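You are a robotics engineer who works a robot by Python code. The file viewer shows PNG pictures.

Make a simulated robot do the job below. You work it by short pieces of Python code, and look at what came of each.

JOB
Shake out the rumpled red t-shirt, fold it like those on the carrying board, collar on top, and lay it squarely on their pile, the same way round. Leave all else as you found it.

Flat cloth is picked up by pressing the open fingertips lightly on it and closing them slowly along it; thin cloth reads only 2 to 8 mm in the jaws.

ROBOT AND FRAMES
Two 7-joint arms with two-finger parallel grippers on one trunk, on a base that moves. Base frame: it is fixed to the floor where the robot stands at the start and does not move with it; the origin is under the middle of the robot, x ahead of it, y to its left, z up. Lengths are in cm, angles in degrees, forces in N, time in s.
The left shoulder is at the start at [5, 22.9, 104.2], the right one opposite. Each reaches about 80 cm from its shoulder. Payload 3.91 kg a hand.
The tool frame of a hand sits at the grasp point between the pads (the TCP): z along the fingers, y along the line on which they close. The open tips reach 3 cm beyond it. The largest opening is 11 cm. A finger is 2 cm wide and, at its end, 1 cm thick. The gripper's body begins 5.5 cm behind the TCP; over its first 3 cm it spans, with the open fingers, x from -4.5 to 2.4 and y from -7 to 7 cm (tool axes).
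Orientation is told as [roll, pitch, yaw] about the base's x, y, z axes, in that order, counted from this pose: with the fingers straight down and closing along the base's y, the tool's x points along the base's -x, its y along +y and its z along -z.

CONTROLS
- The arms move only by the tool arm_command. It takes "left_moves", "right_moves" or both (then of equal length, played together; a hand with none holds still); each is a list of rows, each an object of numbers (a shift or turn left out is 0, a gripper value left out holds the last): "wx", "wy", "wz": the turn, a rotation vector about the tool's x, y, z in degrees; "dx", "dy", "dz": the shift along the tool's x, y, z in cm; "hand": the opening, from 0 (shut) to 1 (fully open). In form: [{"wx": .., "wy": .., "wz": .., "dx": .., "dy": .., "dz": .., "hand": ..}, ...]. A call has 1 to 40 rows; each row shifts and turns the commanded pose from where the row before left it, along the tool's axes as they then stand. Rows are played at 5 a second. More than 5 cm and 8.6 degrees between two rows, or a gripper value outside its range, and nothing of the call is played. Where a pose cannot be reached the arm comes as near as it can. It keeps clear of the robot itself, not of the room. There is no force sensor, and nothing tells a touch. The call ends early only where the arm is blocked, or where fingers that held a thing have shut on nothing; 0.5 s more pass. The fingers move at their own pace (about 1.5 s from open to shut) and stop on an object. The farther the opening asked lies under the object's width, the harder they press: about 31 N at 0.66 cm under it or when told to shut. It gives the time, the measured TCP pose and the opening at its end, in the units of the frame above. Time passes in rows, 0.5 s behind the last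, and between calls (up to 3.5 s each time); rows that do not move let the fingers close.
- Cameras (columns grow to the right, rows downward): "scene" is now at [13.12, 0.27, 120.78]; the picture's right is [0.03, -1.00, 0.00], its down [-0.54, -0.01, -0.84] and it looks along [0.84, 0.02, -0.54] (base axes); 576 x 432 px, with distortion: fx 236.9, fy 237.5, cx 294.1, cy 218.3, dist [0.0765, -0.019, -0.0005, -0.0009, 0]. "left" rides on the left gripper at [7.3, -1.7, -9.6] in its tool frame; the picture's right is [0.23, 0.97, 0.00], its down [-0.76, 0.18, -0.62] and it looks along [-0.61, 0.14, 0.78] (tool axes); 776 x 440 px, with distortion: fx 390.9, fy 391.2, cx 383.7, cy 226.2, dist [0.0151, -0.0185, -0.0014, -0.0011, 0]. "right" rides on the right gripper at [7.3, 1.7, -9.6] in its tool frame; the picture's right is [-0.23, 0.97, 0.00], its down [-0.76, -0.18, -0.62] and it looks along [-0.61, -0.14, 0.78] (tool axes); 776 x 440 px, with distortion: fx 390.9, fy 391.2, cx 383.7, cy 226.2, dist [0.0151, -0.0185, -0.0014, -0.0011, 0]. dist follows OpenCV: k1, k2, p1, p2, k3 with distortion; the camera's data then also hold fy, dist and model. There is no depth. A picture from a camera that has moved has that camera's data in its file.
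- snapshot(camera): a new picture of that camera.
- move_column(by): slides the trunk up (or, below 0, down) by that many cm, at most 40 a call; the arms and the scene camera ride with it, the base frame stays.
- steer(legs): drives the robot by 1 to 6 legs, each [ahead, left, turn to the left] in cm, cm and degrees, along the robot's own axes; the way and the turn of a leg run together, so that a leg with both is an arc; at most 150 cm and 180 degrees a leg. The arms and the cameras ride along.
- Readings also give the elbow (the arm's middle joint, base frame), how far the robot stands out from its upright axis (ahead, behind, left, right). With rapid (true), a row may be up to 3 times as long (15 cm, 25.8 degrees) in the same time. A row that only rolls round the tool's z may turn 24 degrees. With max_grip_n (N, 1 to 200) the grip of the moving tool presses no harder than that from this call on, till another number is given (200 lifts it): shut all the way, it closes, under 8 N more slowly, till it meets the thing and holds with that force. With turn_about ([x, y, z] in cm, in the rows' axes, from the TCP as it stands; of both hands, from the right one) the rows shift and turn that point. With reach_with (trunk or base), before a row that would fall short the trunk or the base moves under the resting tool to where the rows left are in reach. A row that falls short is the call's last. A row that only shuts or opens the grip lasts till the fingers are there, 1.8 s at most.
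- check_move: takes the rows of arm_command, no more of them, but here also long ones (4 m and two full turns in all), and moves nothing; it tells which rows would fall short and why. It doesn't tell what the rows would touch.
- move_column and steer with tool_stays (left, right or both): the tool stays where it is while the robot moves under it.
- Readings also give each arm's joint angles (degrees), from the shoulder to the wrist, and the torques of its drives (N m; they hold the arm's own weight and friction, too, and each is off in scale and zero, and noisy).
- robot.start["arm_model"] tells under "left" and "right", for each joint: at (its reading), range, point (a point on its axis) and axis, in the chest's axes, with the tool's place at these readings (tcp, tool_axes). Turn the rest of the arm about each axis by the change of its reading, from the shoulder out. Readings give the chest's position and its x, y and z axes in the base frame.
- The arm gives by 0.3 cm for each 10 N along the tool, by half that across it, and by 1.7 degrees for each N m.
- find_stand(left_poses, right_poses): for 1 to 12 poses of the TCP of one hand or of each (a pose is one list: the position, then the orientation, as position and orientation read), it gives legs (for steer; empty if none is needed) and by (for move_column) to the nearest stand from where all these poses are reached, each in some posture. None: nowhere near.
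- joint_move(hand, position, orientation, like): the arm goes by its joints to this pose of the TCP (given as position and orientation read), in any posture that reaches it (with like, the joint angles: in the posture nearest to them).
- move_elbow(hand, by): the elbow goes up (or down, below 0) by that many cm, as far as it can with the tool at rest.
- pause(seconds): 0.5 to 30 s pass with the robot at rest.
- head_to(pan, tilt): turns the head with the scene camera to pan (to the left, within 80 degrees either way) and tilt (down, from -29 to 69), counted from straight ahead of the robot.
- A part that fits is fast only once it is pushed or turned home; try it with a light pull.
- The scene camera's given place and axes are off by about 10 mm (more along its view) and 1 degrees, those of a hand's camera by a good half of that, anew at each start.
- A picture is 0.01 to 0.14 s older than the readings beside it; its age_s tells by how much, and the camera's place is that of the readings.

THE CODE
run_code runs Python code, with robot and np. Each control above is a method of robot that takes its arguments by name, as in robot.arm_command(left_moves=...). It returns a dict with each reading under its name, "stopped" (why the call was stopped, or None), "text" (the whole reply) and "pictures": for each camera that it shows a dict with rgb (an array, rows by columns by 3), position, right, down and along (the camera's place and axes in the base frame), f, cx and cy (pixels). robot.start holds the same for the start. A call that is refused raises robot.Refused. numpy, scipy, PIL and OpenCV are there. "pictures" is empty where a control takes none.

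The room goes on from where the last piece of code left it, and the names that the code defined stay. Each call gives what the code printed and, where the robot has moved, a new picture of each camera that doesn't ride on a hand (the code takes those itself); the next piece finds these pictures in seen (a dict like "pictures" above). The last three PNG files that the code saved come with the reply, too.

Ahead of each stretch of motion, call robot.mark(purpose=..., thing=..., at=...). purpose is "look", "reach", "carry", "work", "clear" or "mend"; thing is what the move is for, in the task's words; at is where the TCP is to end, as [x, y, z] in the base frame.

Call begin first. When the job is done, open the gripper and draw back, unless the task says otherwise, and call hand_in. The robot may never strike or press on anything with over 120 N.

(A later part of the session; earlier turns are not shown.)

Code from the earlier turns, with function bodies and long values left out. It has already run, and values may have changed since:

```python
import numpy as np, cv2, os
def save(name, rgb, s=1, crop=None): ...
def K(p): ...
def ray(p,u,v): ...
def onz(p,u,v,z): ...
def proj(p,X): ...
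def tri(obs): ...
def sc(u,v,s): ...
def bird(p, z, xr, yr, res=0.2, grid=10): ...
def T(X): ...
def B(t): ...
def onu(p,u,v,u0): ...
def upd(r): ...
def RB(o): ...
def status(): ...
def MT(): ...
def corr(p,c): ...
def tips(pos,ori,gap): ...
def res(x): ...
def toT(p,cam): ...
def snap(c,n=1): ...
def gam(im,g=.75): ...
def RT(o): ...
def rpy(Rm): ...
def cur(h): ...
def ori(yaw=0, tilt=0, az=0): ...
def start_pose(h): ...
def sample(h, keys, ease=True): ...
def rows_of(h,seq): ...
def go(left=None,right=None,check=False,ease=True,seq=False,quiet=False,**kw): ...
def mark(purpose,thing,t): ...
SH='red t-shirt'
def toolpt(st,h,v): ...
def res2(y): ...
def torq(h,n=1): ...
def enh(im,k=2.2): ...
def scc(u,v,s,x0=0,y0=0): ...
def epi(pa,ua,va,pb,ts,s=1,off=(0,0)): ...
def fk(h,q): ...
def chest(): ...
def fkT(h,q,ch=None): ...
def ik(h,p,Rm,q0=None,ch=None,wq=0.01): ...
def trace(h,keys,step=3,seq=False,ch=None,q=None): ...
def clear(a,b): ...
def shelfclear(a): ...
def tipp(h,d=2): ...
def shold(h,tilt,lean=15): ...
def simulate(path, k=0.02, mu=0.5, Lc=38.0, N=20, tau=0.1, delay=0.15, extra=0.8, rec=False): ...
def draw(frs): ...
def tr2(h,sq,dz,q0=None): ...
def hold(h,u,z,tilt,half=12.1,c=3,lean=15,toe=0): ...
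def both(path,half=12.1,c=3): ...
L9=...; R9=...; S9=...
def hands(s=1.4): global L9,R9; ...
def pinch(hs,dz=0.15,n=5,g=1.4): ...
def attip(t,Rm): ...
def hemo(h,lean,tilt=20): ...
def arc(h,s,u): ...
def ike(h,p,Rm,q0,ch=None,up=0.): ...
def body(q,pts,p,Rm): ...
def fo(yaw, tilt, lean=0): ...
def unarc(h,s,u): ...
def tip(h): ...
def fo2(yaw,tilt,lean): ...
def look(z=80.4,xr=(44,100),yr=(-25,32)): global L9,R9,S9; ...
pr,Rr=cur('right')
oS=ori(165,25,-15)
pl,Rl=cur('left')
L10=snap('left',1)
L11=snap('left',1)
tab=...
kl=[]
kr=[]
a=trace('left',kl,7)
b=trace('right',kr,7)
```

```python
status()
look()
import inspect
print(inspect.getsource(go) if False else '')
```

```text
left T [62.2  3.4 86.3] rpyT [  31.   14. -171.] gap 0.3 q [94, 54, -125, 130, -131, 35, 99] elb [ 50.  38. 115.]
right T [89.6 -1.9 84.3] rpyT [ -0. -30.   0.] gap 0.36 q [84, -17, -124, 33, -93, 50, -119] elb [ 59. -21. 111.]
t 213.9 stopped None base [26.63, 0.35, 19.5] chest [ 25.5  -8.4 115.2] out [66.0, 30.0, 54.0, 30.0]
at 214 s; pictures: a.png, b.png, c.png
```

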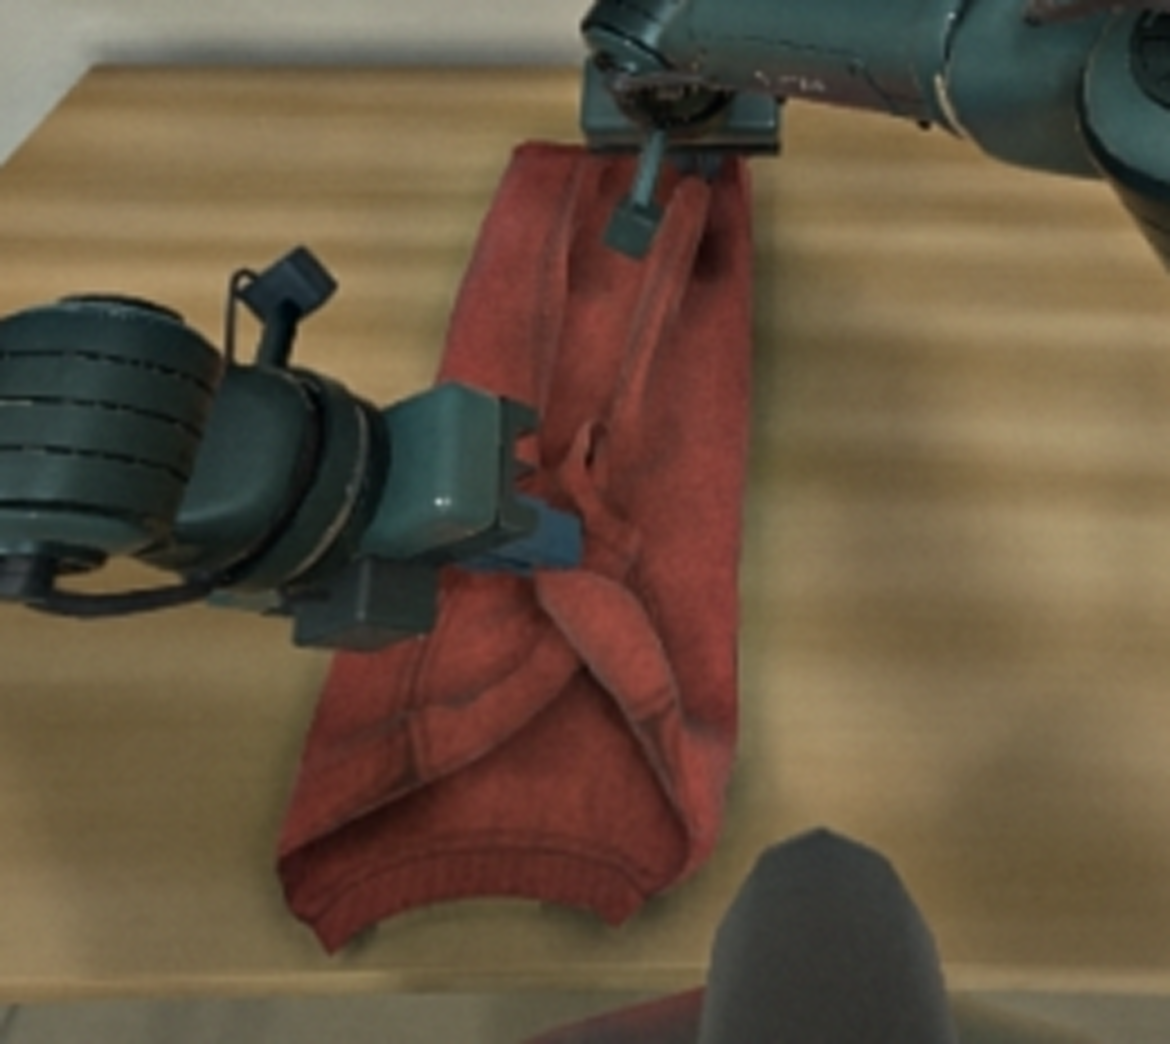

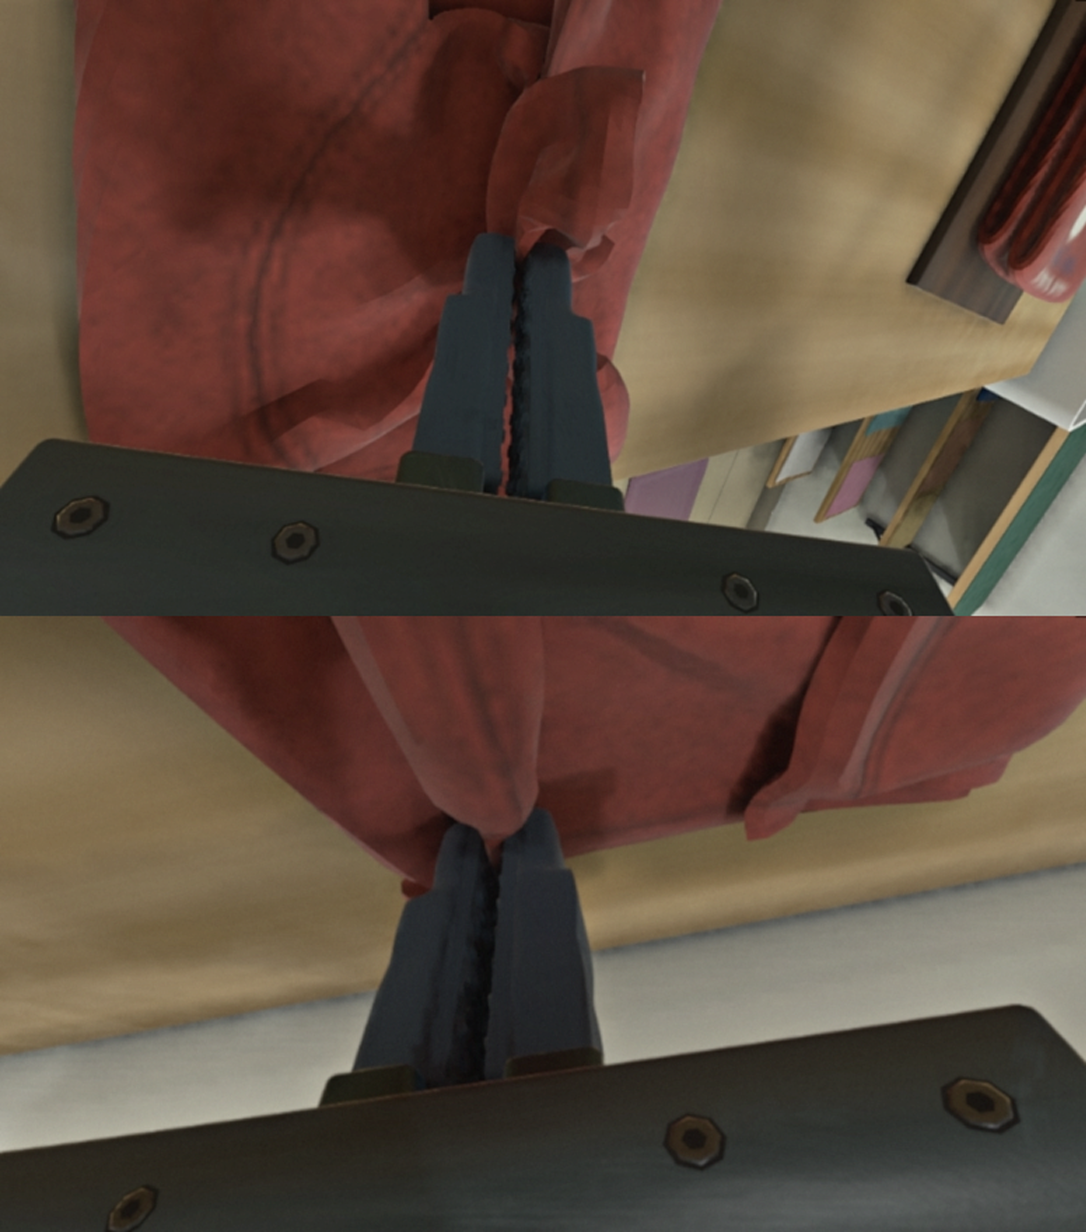

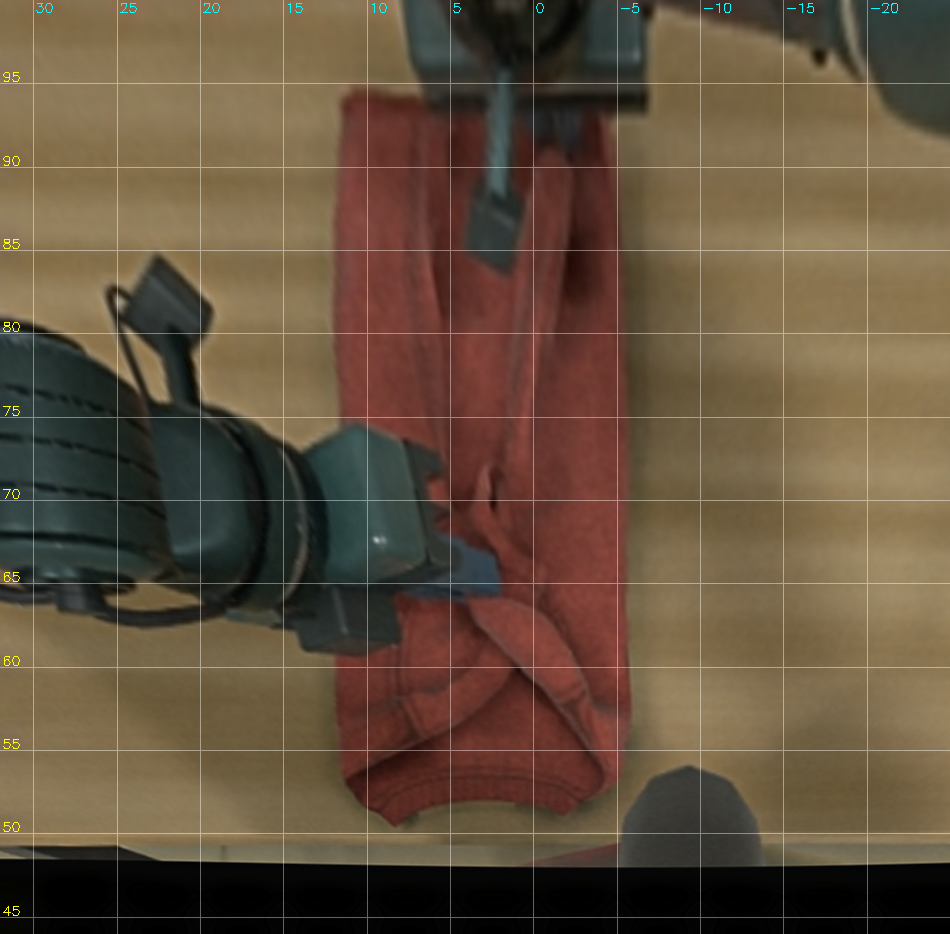

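```python
RL=fo2(180,17,-30); RR=fo2(0,30,0)
kl=[(2,attip([63.1,2.0,83.2],RL),RL,None),
    (3,attip([63.1,3.0,83.0],RL),RL,2.4),
    (3,attip([63.3,6.5,83.0],RL),RL,None),
    (3,attip([64.5,8.0,88.5],RL),RL,None)]
kr=[(2,attip([91.1,-2.7,81.4],RR),RR,None),
    (3,attip([91.1,-1.8,81.5],RR),RR,2.3),
    (3,attip([91.1,0.8,81.8],RR),RR,None),
    (3,attip([89.5,0.5,88.0],RR),RR,None)]
print(go(left=kl,right=kr,check=True))
```

```text
11 {'left_moves': (np.float64(2.8), np.float64(0.3)), 'right_moves': (np.float64(3.0), np.float64(0.2))} every row is in reach
{'stopped': None, 'text': 'every row is in reach', 'every row is in reach': '', 'pictures': {}}
at 214 s; pictures: scene
```

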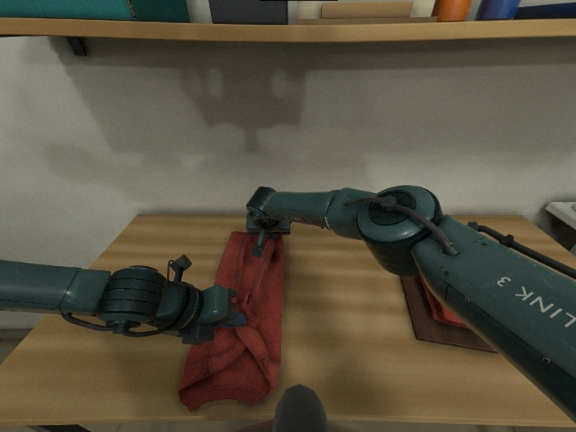

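```python
mark('clear',SH,kr[-1][1])
r=go(left=kl,right=kr)
status()
look()
```

```text
left T [63.6  9.5 91. ] rpyT [  31.   15. -171.] gap 2.37 q [100, 69, -121, 131, -105, 38, 69] elb [ 43.  43. 117.]
right T [88.   0.4 90.6] rpyT [  0. -30.  -0.] gap 2.34 q [90, -14, -112, 44, -102, 60, -114] elb [ 60. -22. 114.]
t 216.7 stopped None base [26.63, 0.35, 19.5] chest [ 25.5  -8.4 115.3] out [65.0, 30.0, 58.0, 30.0]
left T [63.6  9.5 91. ] rpyT [  31.   15. -171.] gap 2.37 q [100, 69, -121, 131, -105, 38, 69] elb [ 43.  43. 117.]
right T [88.   0.4 90.6] rpyT [  0. -30.  -0.] gap 2.34 q [90, -14, -112, 44, -102, 60, -114] elb [ 60. -22. 114.]
t 216.7 stopped None base [26.63, 0.35, 19.5] chest [ 25.5  -8.4 115.3] out [65.0, 30.0, 58.0, 30.0]
at 217 s; pictures: scene, a.png, b.png, c.png
```

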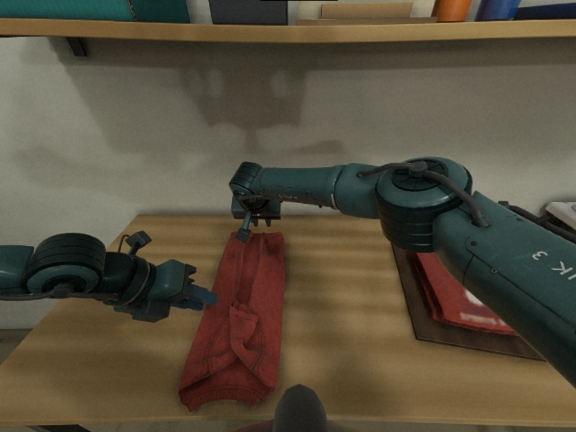

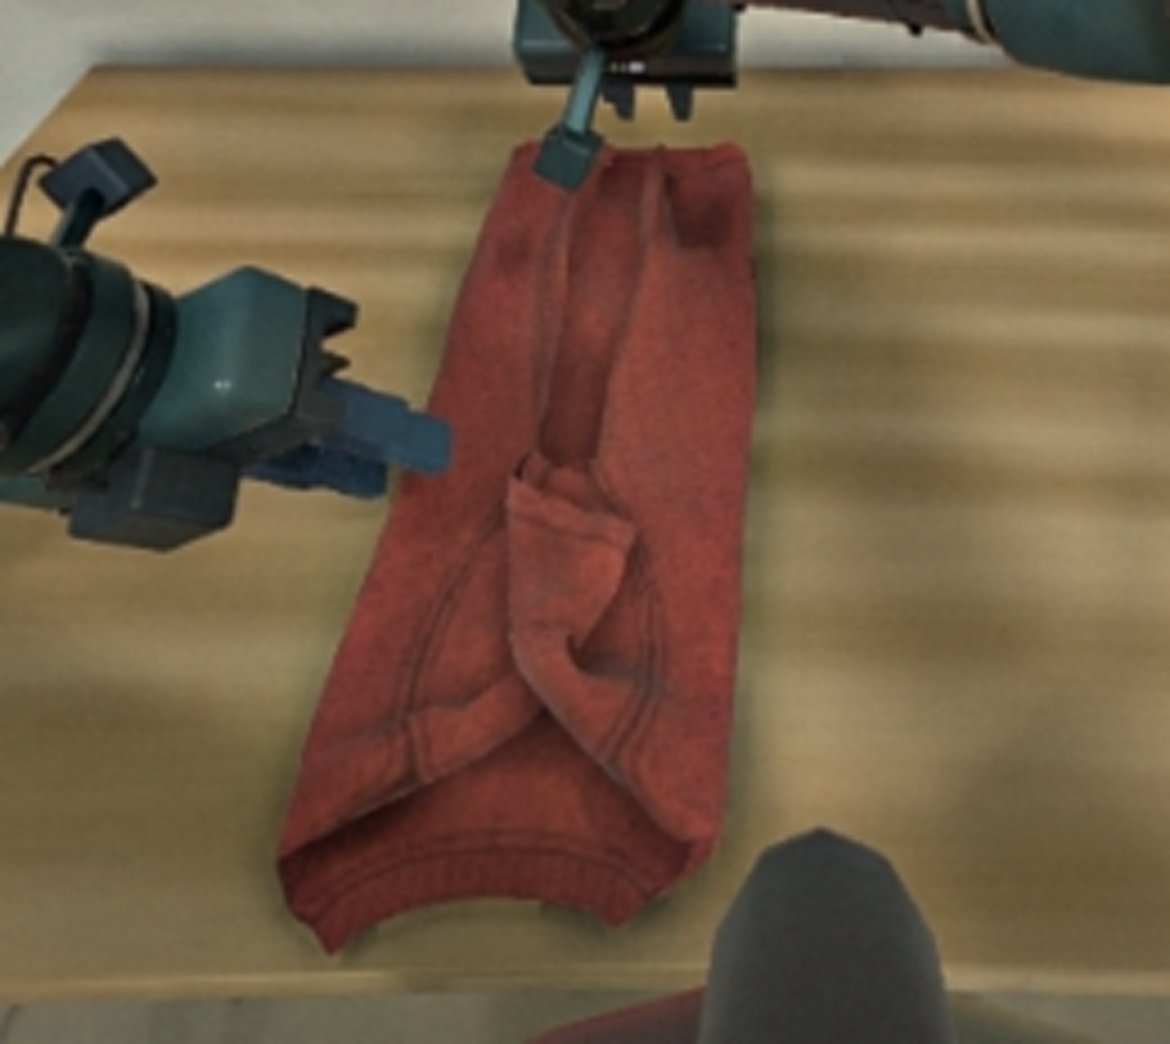

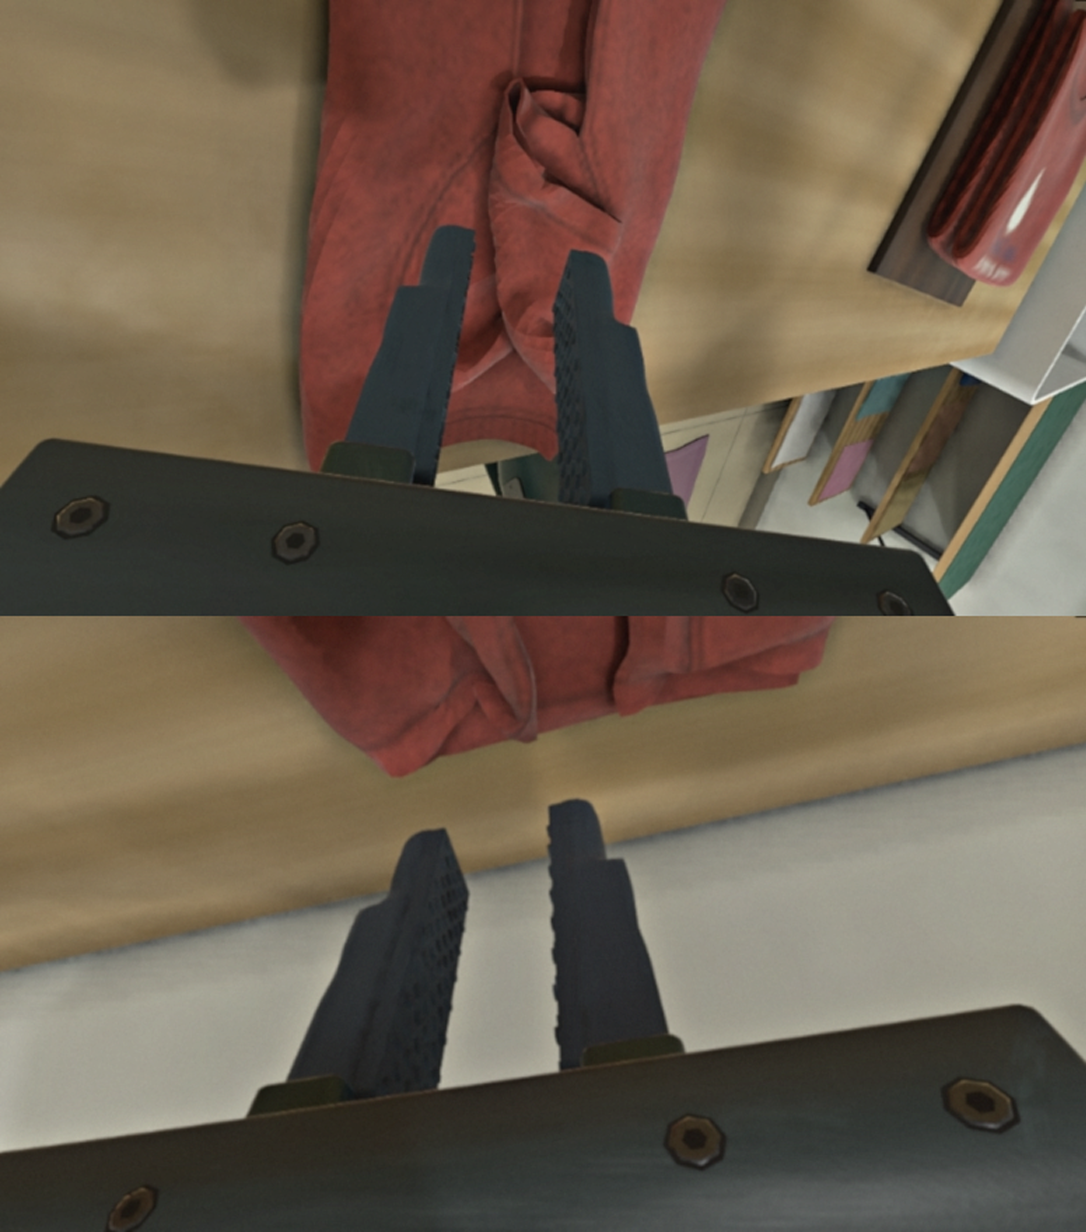

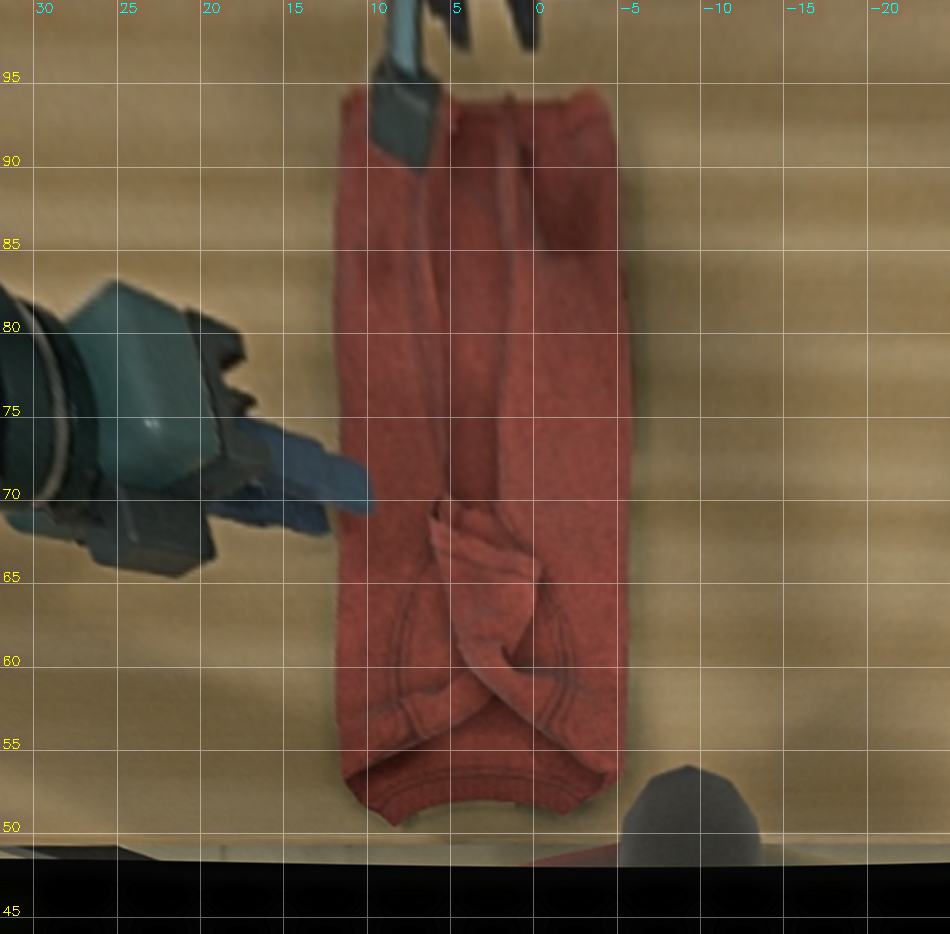

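```python
save('a.png',enh(L9['rgb']) if True else L9['rgb'],4,(280,20,520,300))
A=tri([(S9,*scc(633,522,4.5,0,200))]) if False else None
import types
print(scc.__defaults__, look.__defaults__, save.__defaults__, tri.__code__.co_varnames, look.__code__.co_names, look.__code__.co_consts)
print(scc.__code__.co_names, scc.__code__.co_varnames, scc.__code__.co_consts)
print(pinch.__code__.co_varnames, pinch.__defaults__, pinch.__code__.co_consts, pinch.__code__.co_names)
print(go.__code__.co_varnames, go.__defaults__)
```

```text
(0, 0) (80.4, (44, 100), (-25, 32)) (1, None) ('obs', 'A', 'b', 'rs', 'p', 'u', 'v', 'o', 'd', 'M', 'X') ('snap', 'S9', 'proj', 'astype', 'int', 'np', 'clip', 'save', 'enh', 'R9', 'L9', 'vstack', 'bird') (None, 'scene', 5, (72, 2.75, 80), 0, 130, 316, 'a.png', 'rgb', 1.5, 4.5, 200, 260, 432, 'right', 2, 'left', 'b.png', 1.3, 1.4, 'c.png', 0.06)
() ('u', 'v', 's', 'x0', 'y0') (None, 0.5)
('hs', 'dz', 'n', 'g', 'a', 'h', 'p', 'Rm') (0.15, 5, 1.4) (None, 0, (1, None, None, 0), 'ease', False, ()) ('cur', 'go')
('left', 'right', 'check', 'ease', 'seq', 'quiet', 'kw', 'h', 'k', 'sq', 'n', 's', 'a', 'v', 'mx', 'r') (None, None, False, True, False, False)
at 217 s; pictures: a.png
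```

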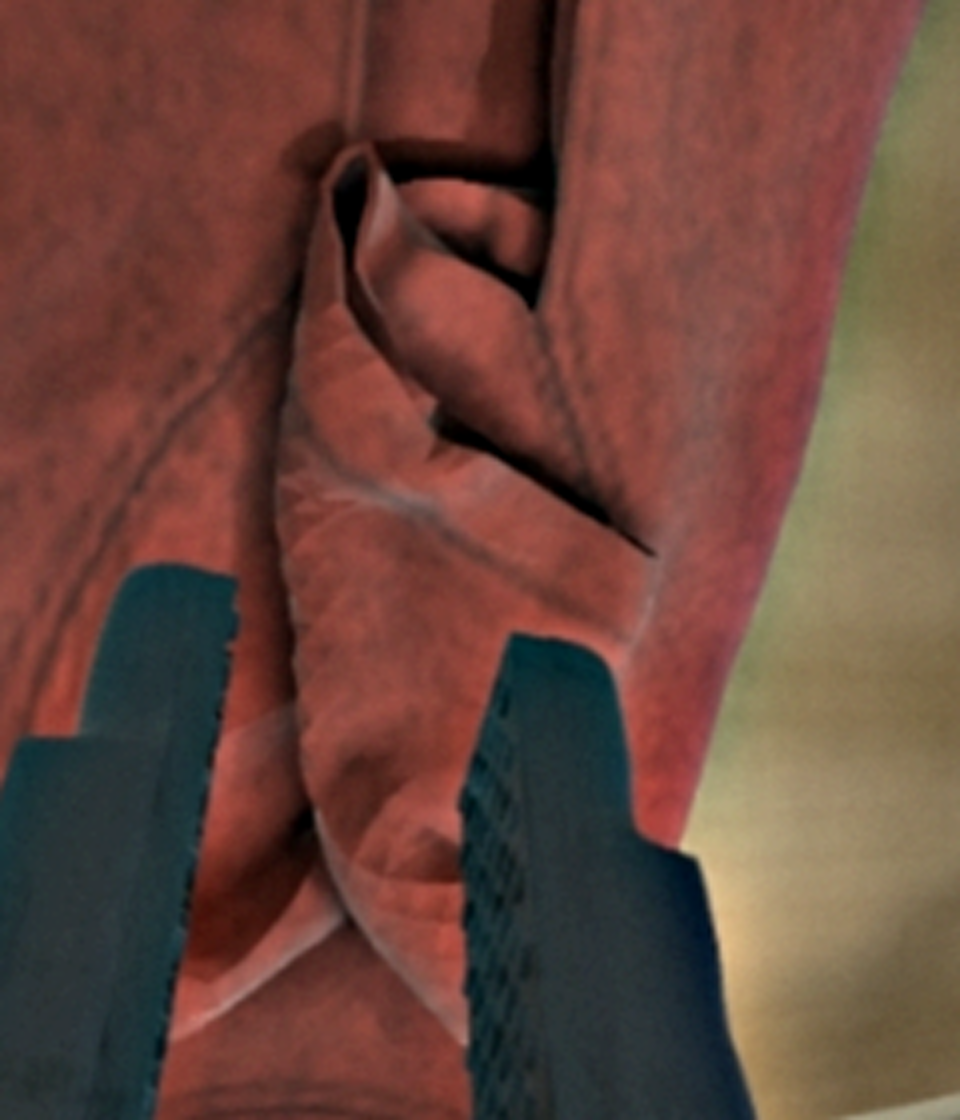

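```python
x0=int(np.clip(proj(S9,(72,2.75,80))[0].astype(int) if False else 0,0,1))
pp=proj(S9,(72,2.75,80)); print(pp)
x0=int(np.clip(int(np.ravel(pp)[0])-130,0,316)); print(x0)
def SC(u,v): return (S9,)+tuple(scc(u,v,4.5,x0,200))
def LC(u,v): return (L9,)+tuple(scc(u,v,4,280,20))
print('cuff tip',tri([SC(636,522),LC(657,553)]))
print('cuff fold',tri([SC(533,453),LC(362,143)]))
print('cuff 2',tri([SC(511,478),LC(336,300)]))
print('cross',tri([SC(546,708),LC(347,915)]))
print('armpit',tri([SC(592,470),LC(537,308)]))
```

```text
[[247.85409538 294.69469201]]
117
cuff tip (array([65.05, -0.84, 82.94]), [0.01, 0.01])
cuff fold (array([69.55,  4.98, 81.64]), [0.09, 0.09])
cuff 2 (array([67.66,  5.49, 82.52]), [0.11, 0.11])
cross (array([58.09,  2.1 , 81.06]), [0.05, 0.05])
armpit (array([68.17,  1.84, 82.09]), [0.05, 0.05])
at 217 s; pictures: none, as the robot has not moved
```

```python
def RC(u,v): return (R9,)+tuple(scc(u,v-616,1.4,0,0))
def LB(u,v): return (L9,)+tuple(scc(u,v,1.4,0,0))
print('hem R corner',tri([SC(738,143),RC(398,776)]))
print('hem R flap corner',tri([SC(661,147),RC(535,740)]))
print('hem L corner',tri([SC(522,145),RC(820,665)]), onz(R9,*RC(800,683)[1:],79.9))
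print('hem mid', onz(R9,*RC(580,720)[1:],80.2),onz(R9,*RC(460,756)[1:],80.2),onz(R9,*RC(720,693)[1:],80.2))
print('side R', onz(R9,*RC(330,720)[1:],80.4),onz(R9,*RC(250,625)[1:],80.4))
RS=ori(150,0,0)
RHr=ori(-135,35,45); RHl=ori(135,35,-45)
print(np.round(RS,2),np.round(RHr,2),np.round(RHl,2),sep='\n')
kl=[(6,attip([63.9,0.9,86.0],RS),RS,3.2)]
kr=[(18,attip([90.5,-3.0,86.0],RHr),RHr,4.0)]
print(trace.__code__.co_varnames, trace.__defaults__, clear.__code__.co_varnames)
a=trace('right',kr+[(4,attip([92.0,-3.3,80.2],RHr),RHr,4.0)],3)
```

```text
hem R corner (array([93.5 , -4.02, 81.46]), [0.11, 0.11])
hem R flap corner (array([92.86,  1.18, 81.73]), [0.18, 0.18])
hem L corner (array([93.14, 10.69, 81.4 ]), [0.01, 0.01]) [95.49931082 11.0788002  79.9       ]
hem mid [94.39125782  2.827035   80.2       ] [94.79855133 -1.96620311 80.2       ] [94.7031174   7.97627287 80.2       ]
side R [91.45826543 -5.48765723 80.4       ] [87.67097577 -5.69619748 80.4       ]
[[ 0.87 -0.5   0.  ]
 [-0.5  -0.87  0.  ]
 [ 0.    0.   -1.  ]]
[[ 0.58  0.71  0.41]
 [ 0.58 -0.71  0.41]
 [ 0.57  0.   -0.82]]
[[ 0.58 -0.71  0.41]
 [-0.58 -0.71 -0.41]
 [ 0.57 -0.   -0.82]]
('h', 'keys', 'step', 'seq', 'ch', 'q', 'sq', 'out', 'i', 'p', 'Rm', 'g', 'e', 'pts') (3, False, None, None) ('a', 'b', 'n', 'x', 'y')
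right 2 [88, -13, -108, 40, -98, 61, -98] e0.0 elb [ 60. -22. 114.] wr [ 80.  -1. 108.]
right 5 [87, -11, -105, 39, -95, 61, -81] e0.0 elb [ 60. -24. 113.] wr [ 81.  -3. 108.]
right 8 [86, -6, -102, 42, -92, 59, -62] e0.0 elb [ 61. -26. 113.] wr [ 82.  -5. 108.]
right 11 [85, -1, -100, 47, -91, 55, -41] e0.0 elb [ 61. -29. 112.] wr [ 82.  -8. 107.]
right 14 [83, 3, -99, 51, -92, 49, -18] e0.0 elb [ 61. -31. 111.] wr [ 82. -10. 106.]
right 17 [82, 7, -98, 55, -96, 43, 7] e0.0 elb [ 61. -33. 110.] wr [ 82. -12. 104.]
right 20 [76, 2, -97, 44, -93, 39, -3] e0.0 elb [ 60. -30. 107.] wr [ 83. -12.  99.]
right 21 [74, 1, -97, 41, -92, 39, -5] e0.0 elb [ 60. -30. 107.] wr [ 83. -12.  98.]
at 217 s; pictures: none, as the robot has not moved
```

```python
kl=[(7,attip([63.9,0.9,85.0],RS),RS,3.2)]
go(left=kl,check=True)
a=trace('left',kl,2)
mark('reach',SH,kl[-1][1])
r=go(left=kl)
look()
```

```text
7 {'left_moves': (np.float64(1.7), np.float64(6.9))} every row is in reach
left 1 [102, 59, -120, 127, -100, 46, 64] e0.0 elb [ 48.  40. 118.] wr [ 60.  15. 108.]
left 3 [102, 45, -120, 123, -96, 53, 61] e0.0 elb [ 53.  35. 119.] wr [ 62.   9. 108.]
left 5 [102, 33, -119, 116, -92, 60, 56] e0.0 elb [ 57.  30. 120.] wr [ 63.   3. 107.]
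left 6 [102, 28, -119, 113, -89, 64, 52] e0.0 elb [ 58.  27. 120.] wr [ 64.   1. 107.]
left T [63.9  0.9 88. ] rpyT [  0.  -0. 150.] gap 3.06 q [102, 28, -120, 113, -89, 64, 52] elb [ 58.  27. 120.]
right T [88.   0.5 90.5] rpyT [  0. -30.  -0.] gap 2.34 q [90, -14, -112, 43, -102, 59, -114] elb [ 60. -22. 114.]
t 218.6 stopped None base [26.63, 0.35, 19.5] chest [ 25.4  -8.4 115.4] out [65.0, 30.0, 43.0, 30.0]
at 219 s; pictures: scene, a.png, b.png, c.png
```

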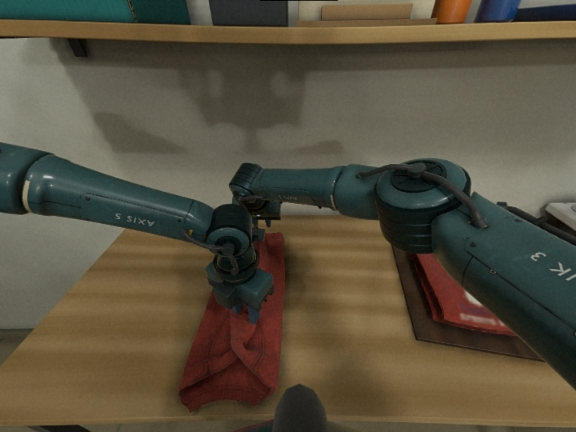

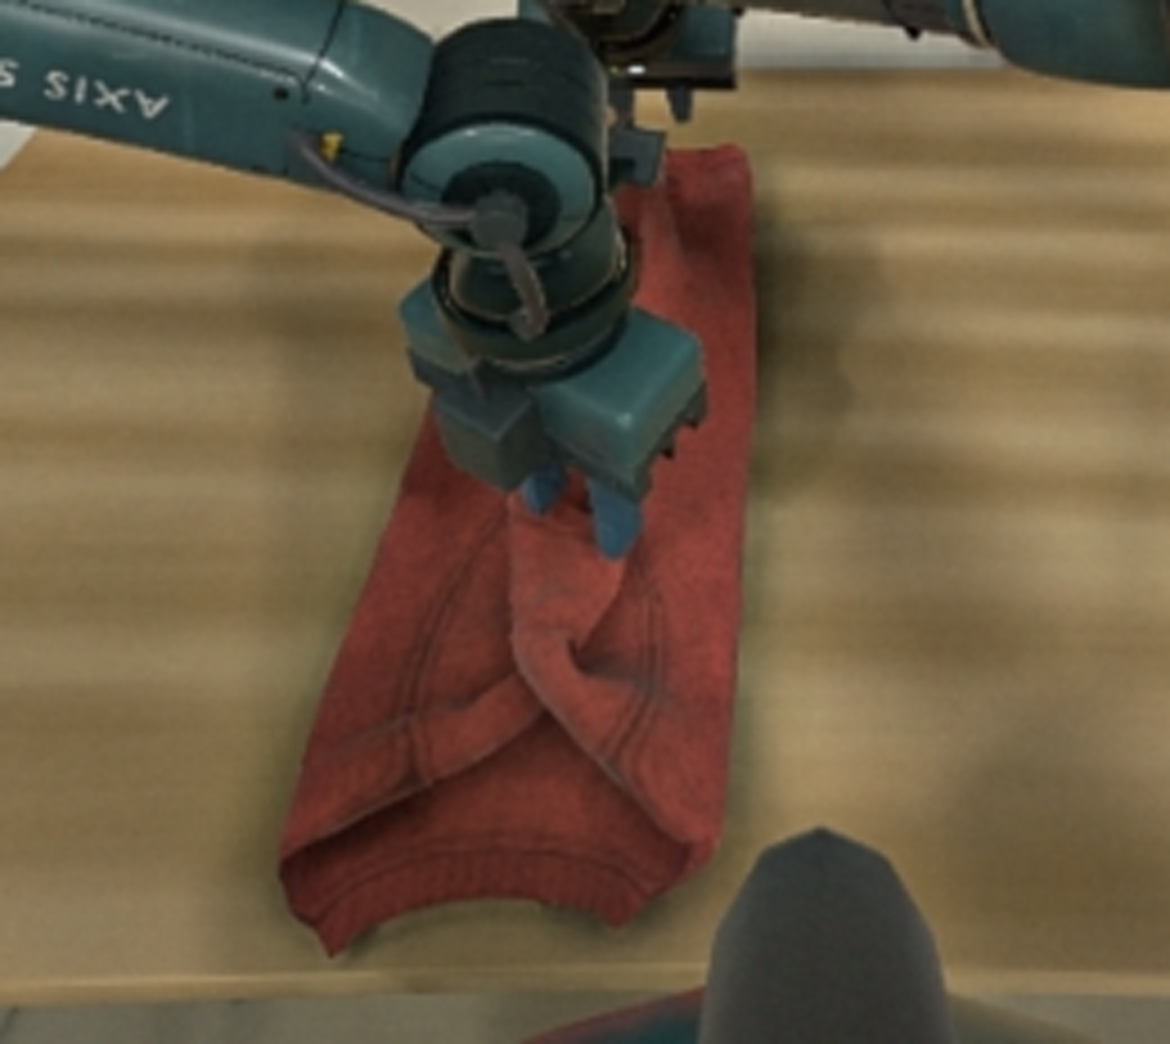

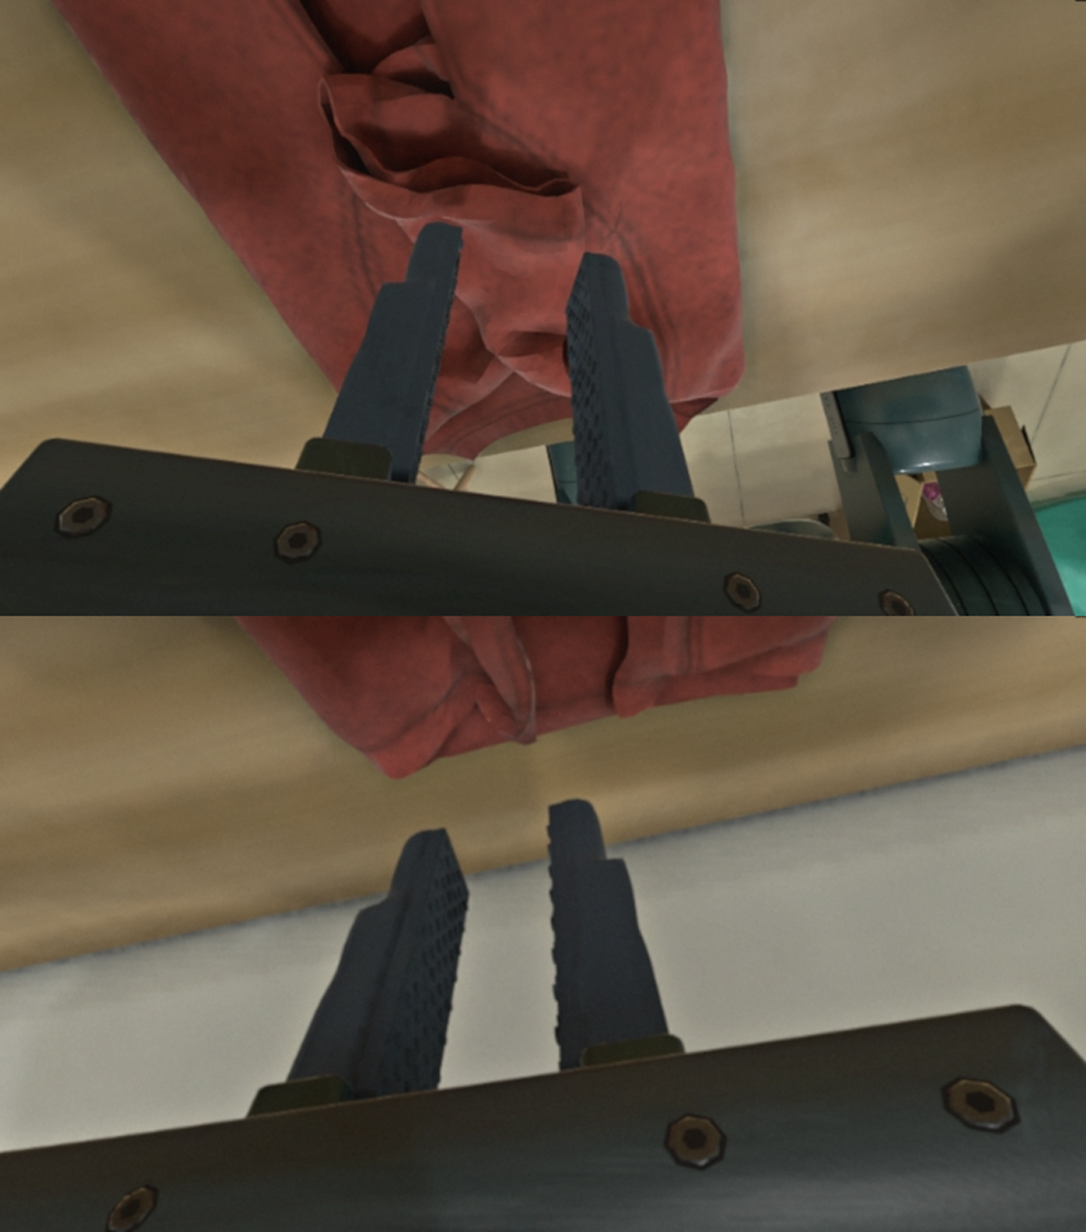

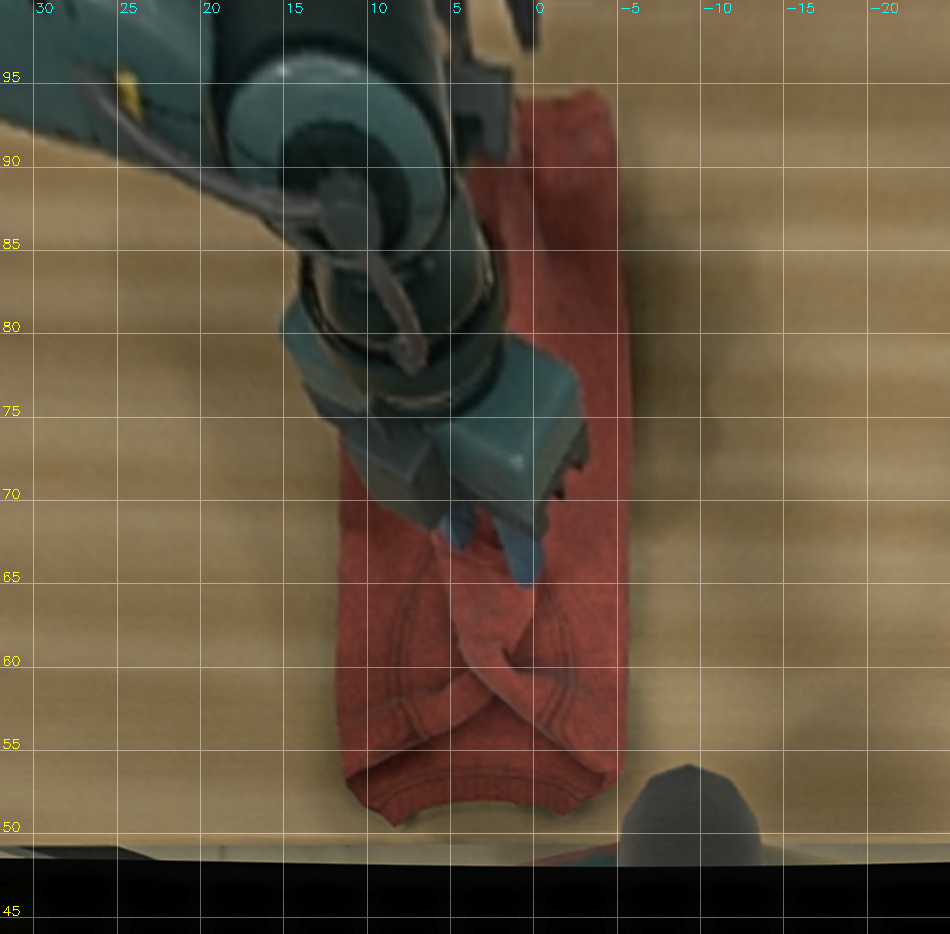

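```python
import cv2
def foot(pic,tipc,R,gap,name='a.png',s=3,crop=None,extra=[]):
    im=enh(pic['rgb']).copy()
    im=cv2.resize(im,None,fx=s,fy=s,interpolation=cv2.INTER_CUBIC)
    tipc=np.array(tipc,float)
    for sg in (1,-1):
        P=[tipc+R[:,1]*sg*(gap/2+a)+R[:,0]*b for a,b in((0,-1),(0,1),(1,1),(1,-1))]
        q=np.array([(np.ravel(proj(pic,p))+0.5)*s-0.5 for p in P]).astype(np.int32)
        cv2.polylines(im,[q],True,(0,255,0),1)
    for p in extra:
        q=((np.ravel(proj(pic,p))+0.5)*s-0.5).astype(int); cv2.circle(im,tuple(map(int,q)),3,(255,255,0),1)
    if crop: im=im[int(crop[1]*s):int(crop[3]*s),int(crop[0]*s):int(crop[2]*s)]
    from PIL import Image
    Image.fromarray(im.astype(np.uint8)).save(name)
print(tri([SC(636,522),LB(579,186)]), tri([SC(627,555),LB(582,238)]), tri([SC(572,637),LB(545,335)]))
print(tri([SC(645,705),LB(668,355)]))
foot(L9,[64.0,0.6,82.4],RS,3.1,crop=(200,20,540,320),extra=[(65.05,-0.84,82.94)])
```

```text
(array([65.  , -0.99, 83.15]), [0.14, 0.14]) (array([63.41, -0.73, 83.22]), [0.08, 0.08]) (array([60.  ,  1.28, 83.04]), [0.08, 0.08])
(array([57.5 , -2.37, 82.78]), [0.19, 0.19])
at 219 s; pictures: a.png
```

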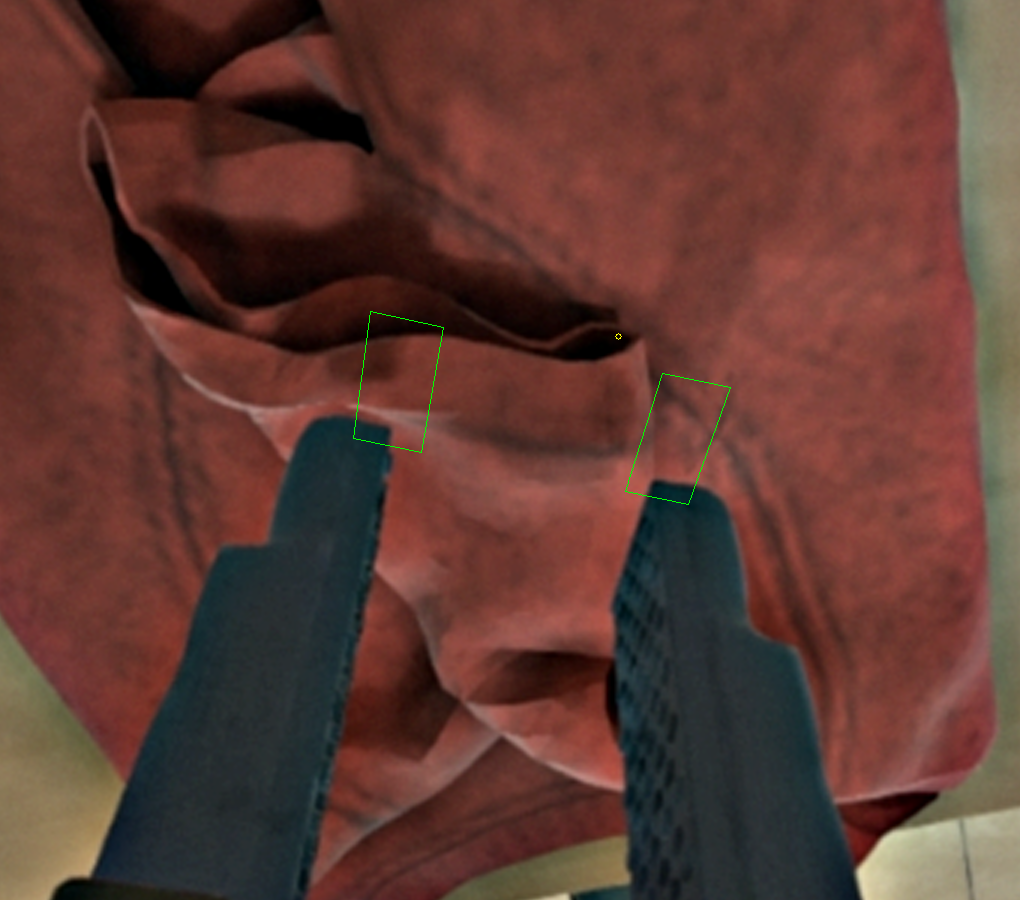

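```python
c=np.array([63.35,0.0,82.45]); d=np.array([0.5,0.87,0])
kl=[(3,attip(c,RS),RS,3.4),(4,attip(c+0.7*d+[0,0,0.1],RS),RS,1.3),(1,None,None,0)]
mark('work',SH,attip([63.6,2.0,84.6],RS))
r=go(left=kl,ease=False,quiet=True)
r=go(left=[(3,attip([63.6,2.0,84.6],RS),RS,None)])
look()
```

```text
left T [63.5  2.  87.6] rpyT [  0.   0. 150.] gap 0.33 q [102, 29, -121, 115, -90, 63, 53] elb [ 58.  28. 120.]
right T [88.   0.5 90.6] rpyT [  0. -30.  -0.] gap 2.34 q [90, -14, -112, 43, -102, 59, -114] elb [ 60. -22. 114.]
t 226.4 stopped None base [26.63, 0.35, 19.5] chest [ 25.4  -8.4 115.4] out [65.0, 30.0, 44.0, 30.0]
at 227 s; pictures: scene, a.png, b.png, c.png
```

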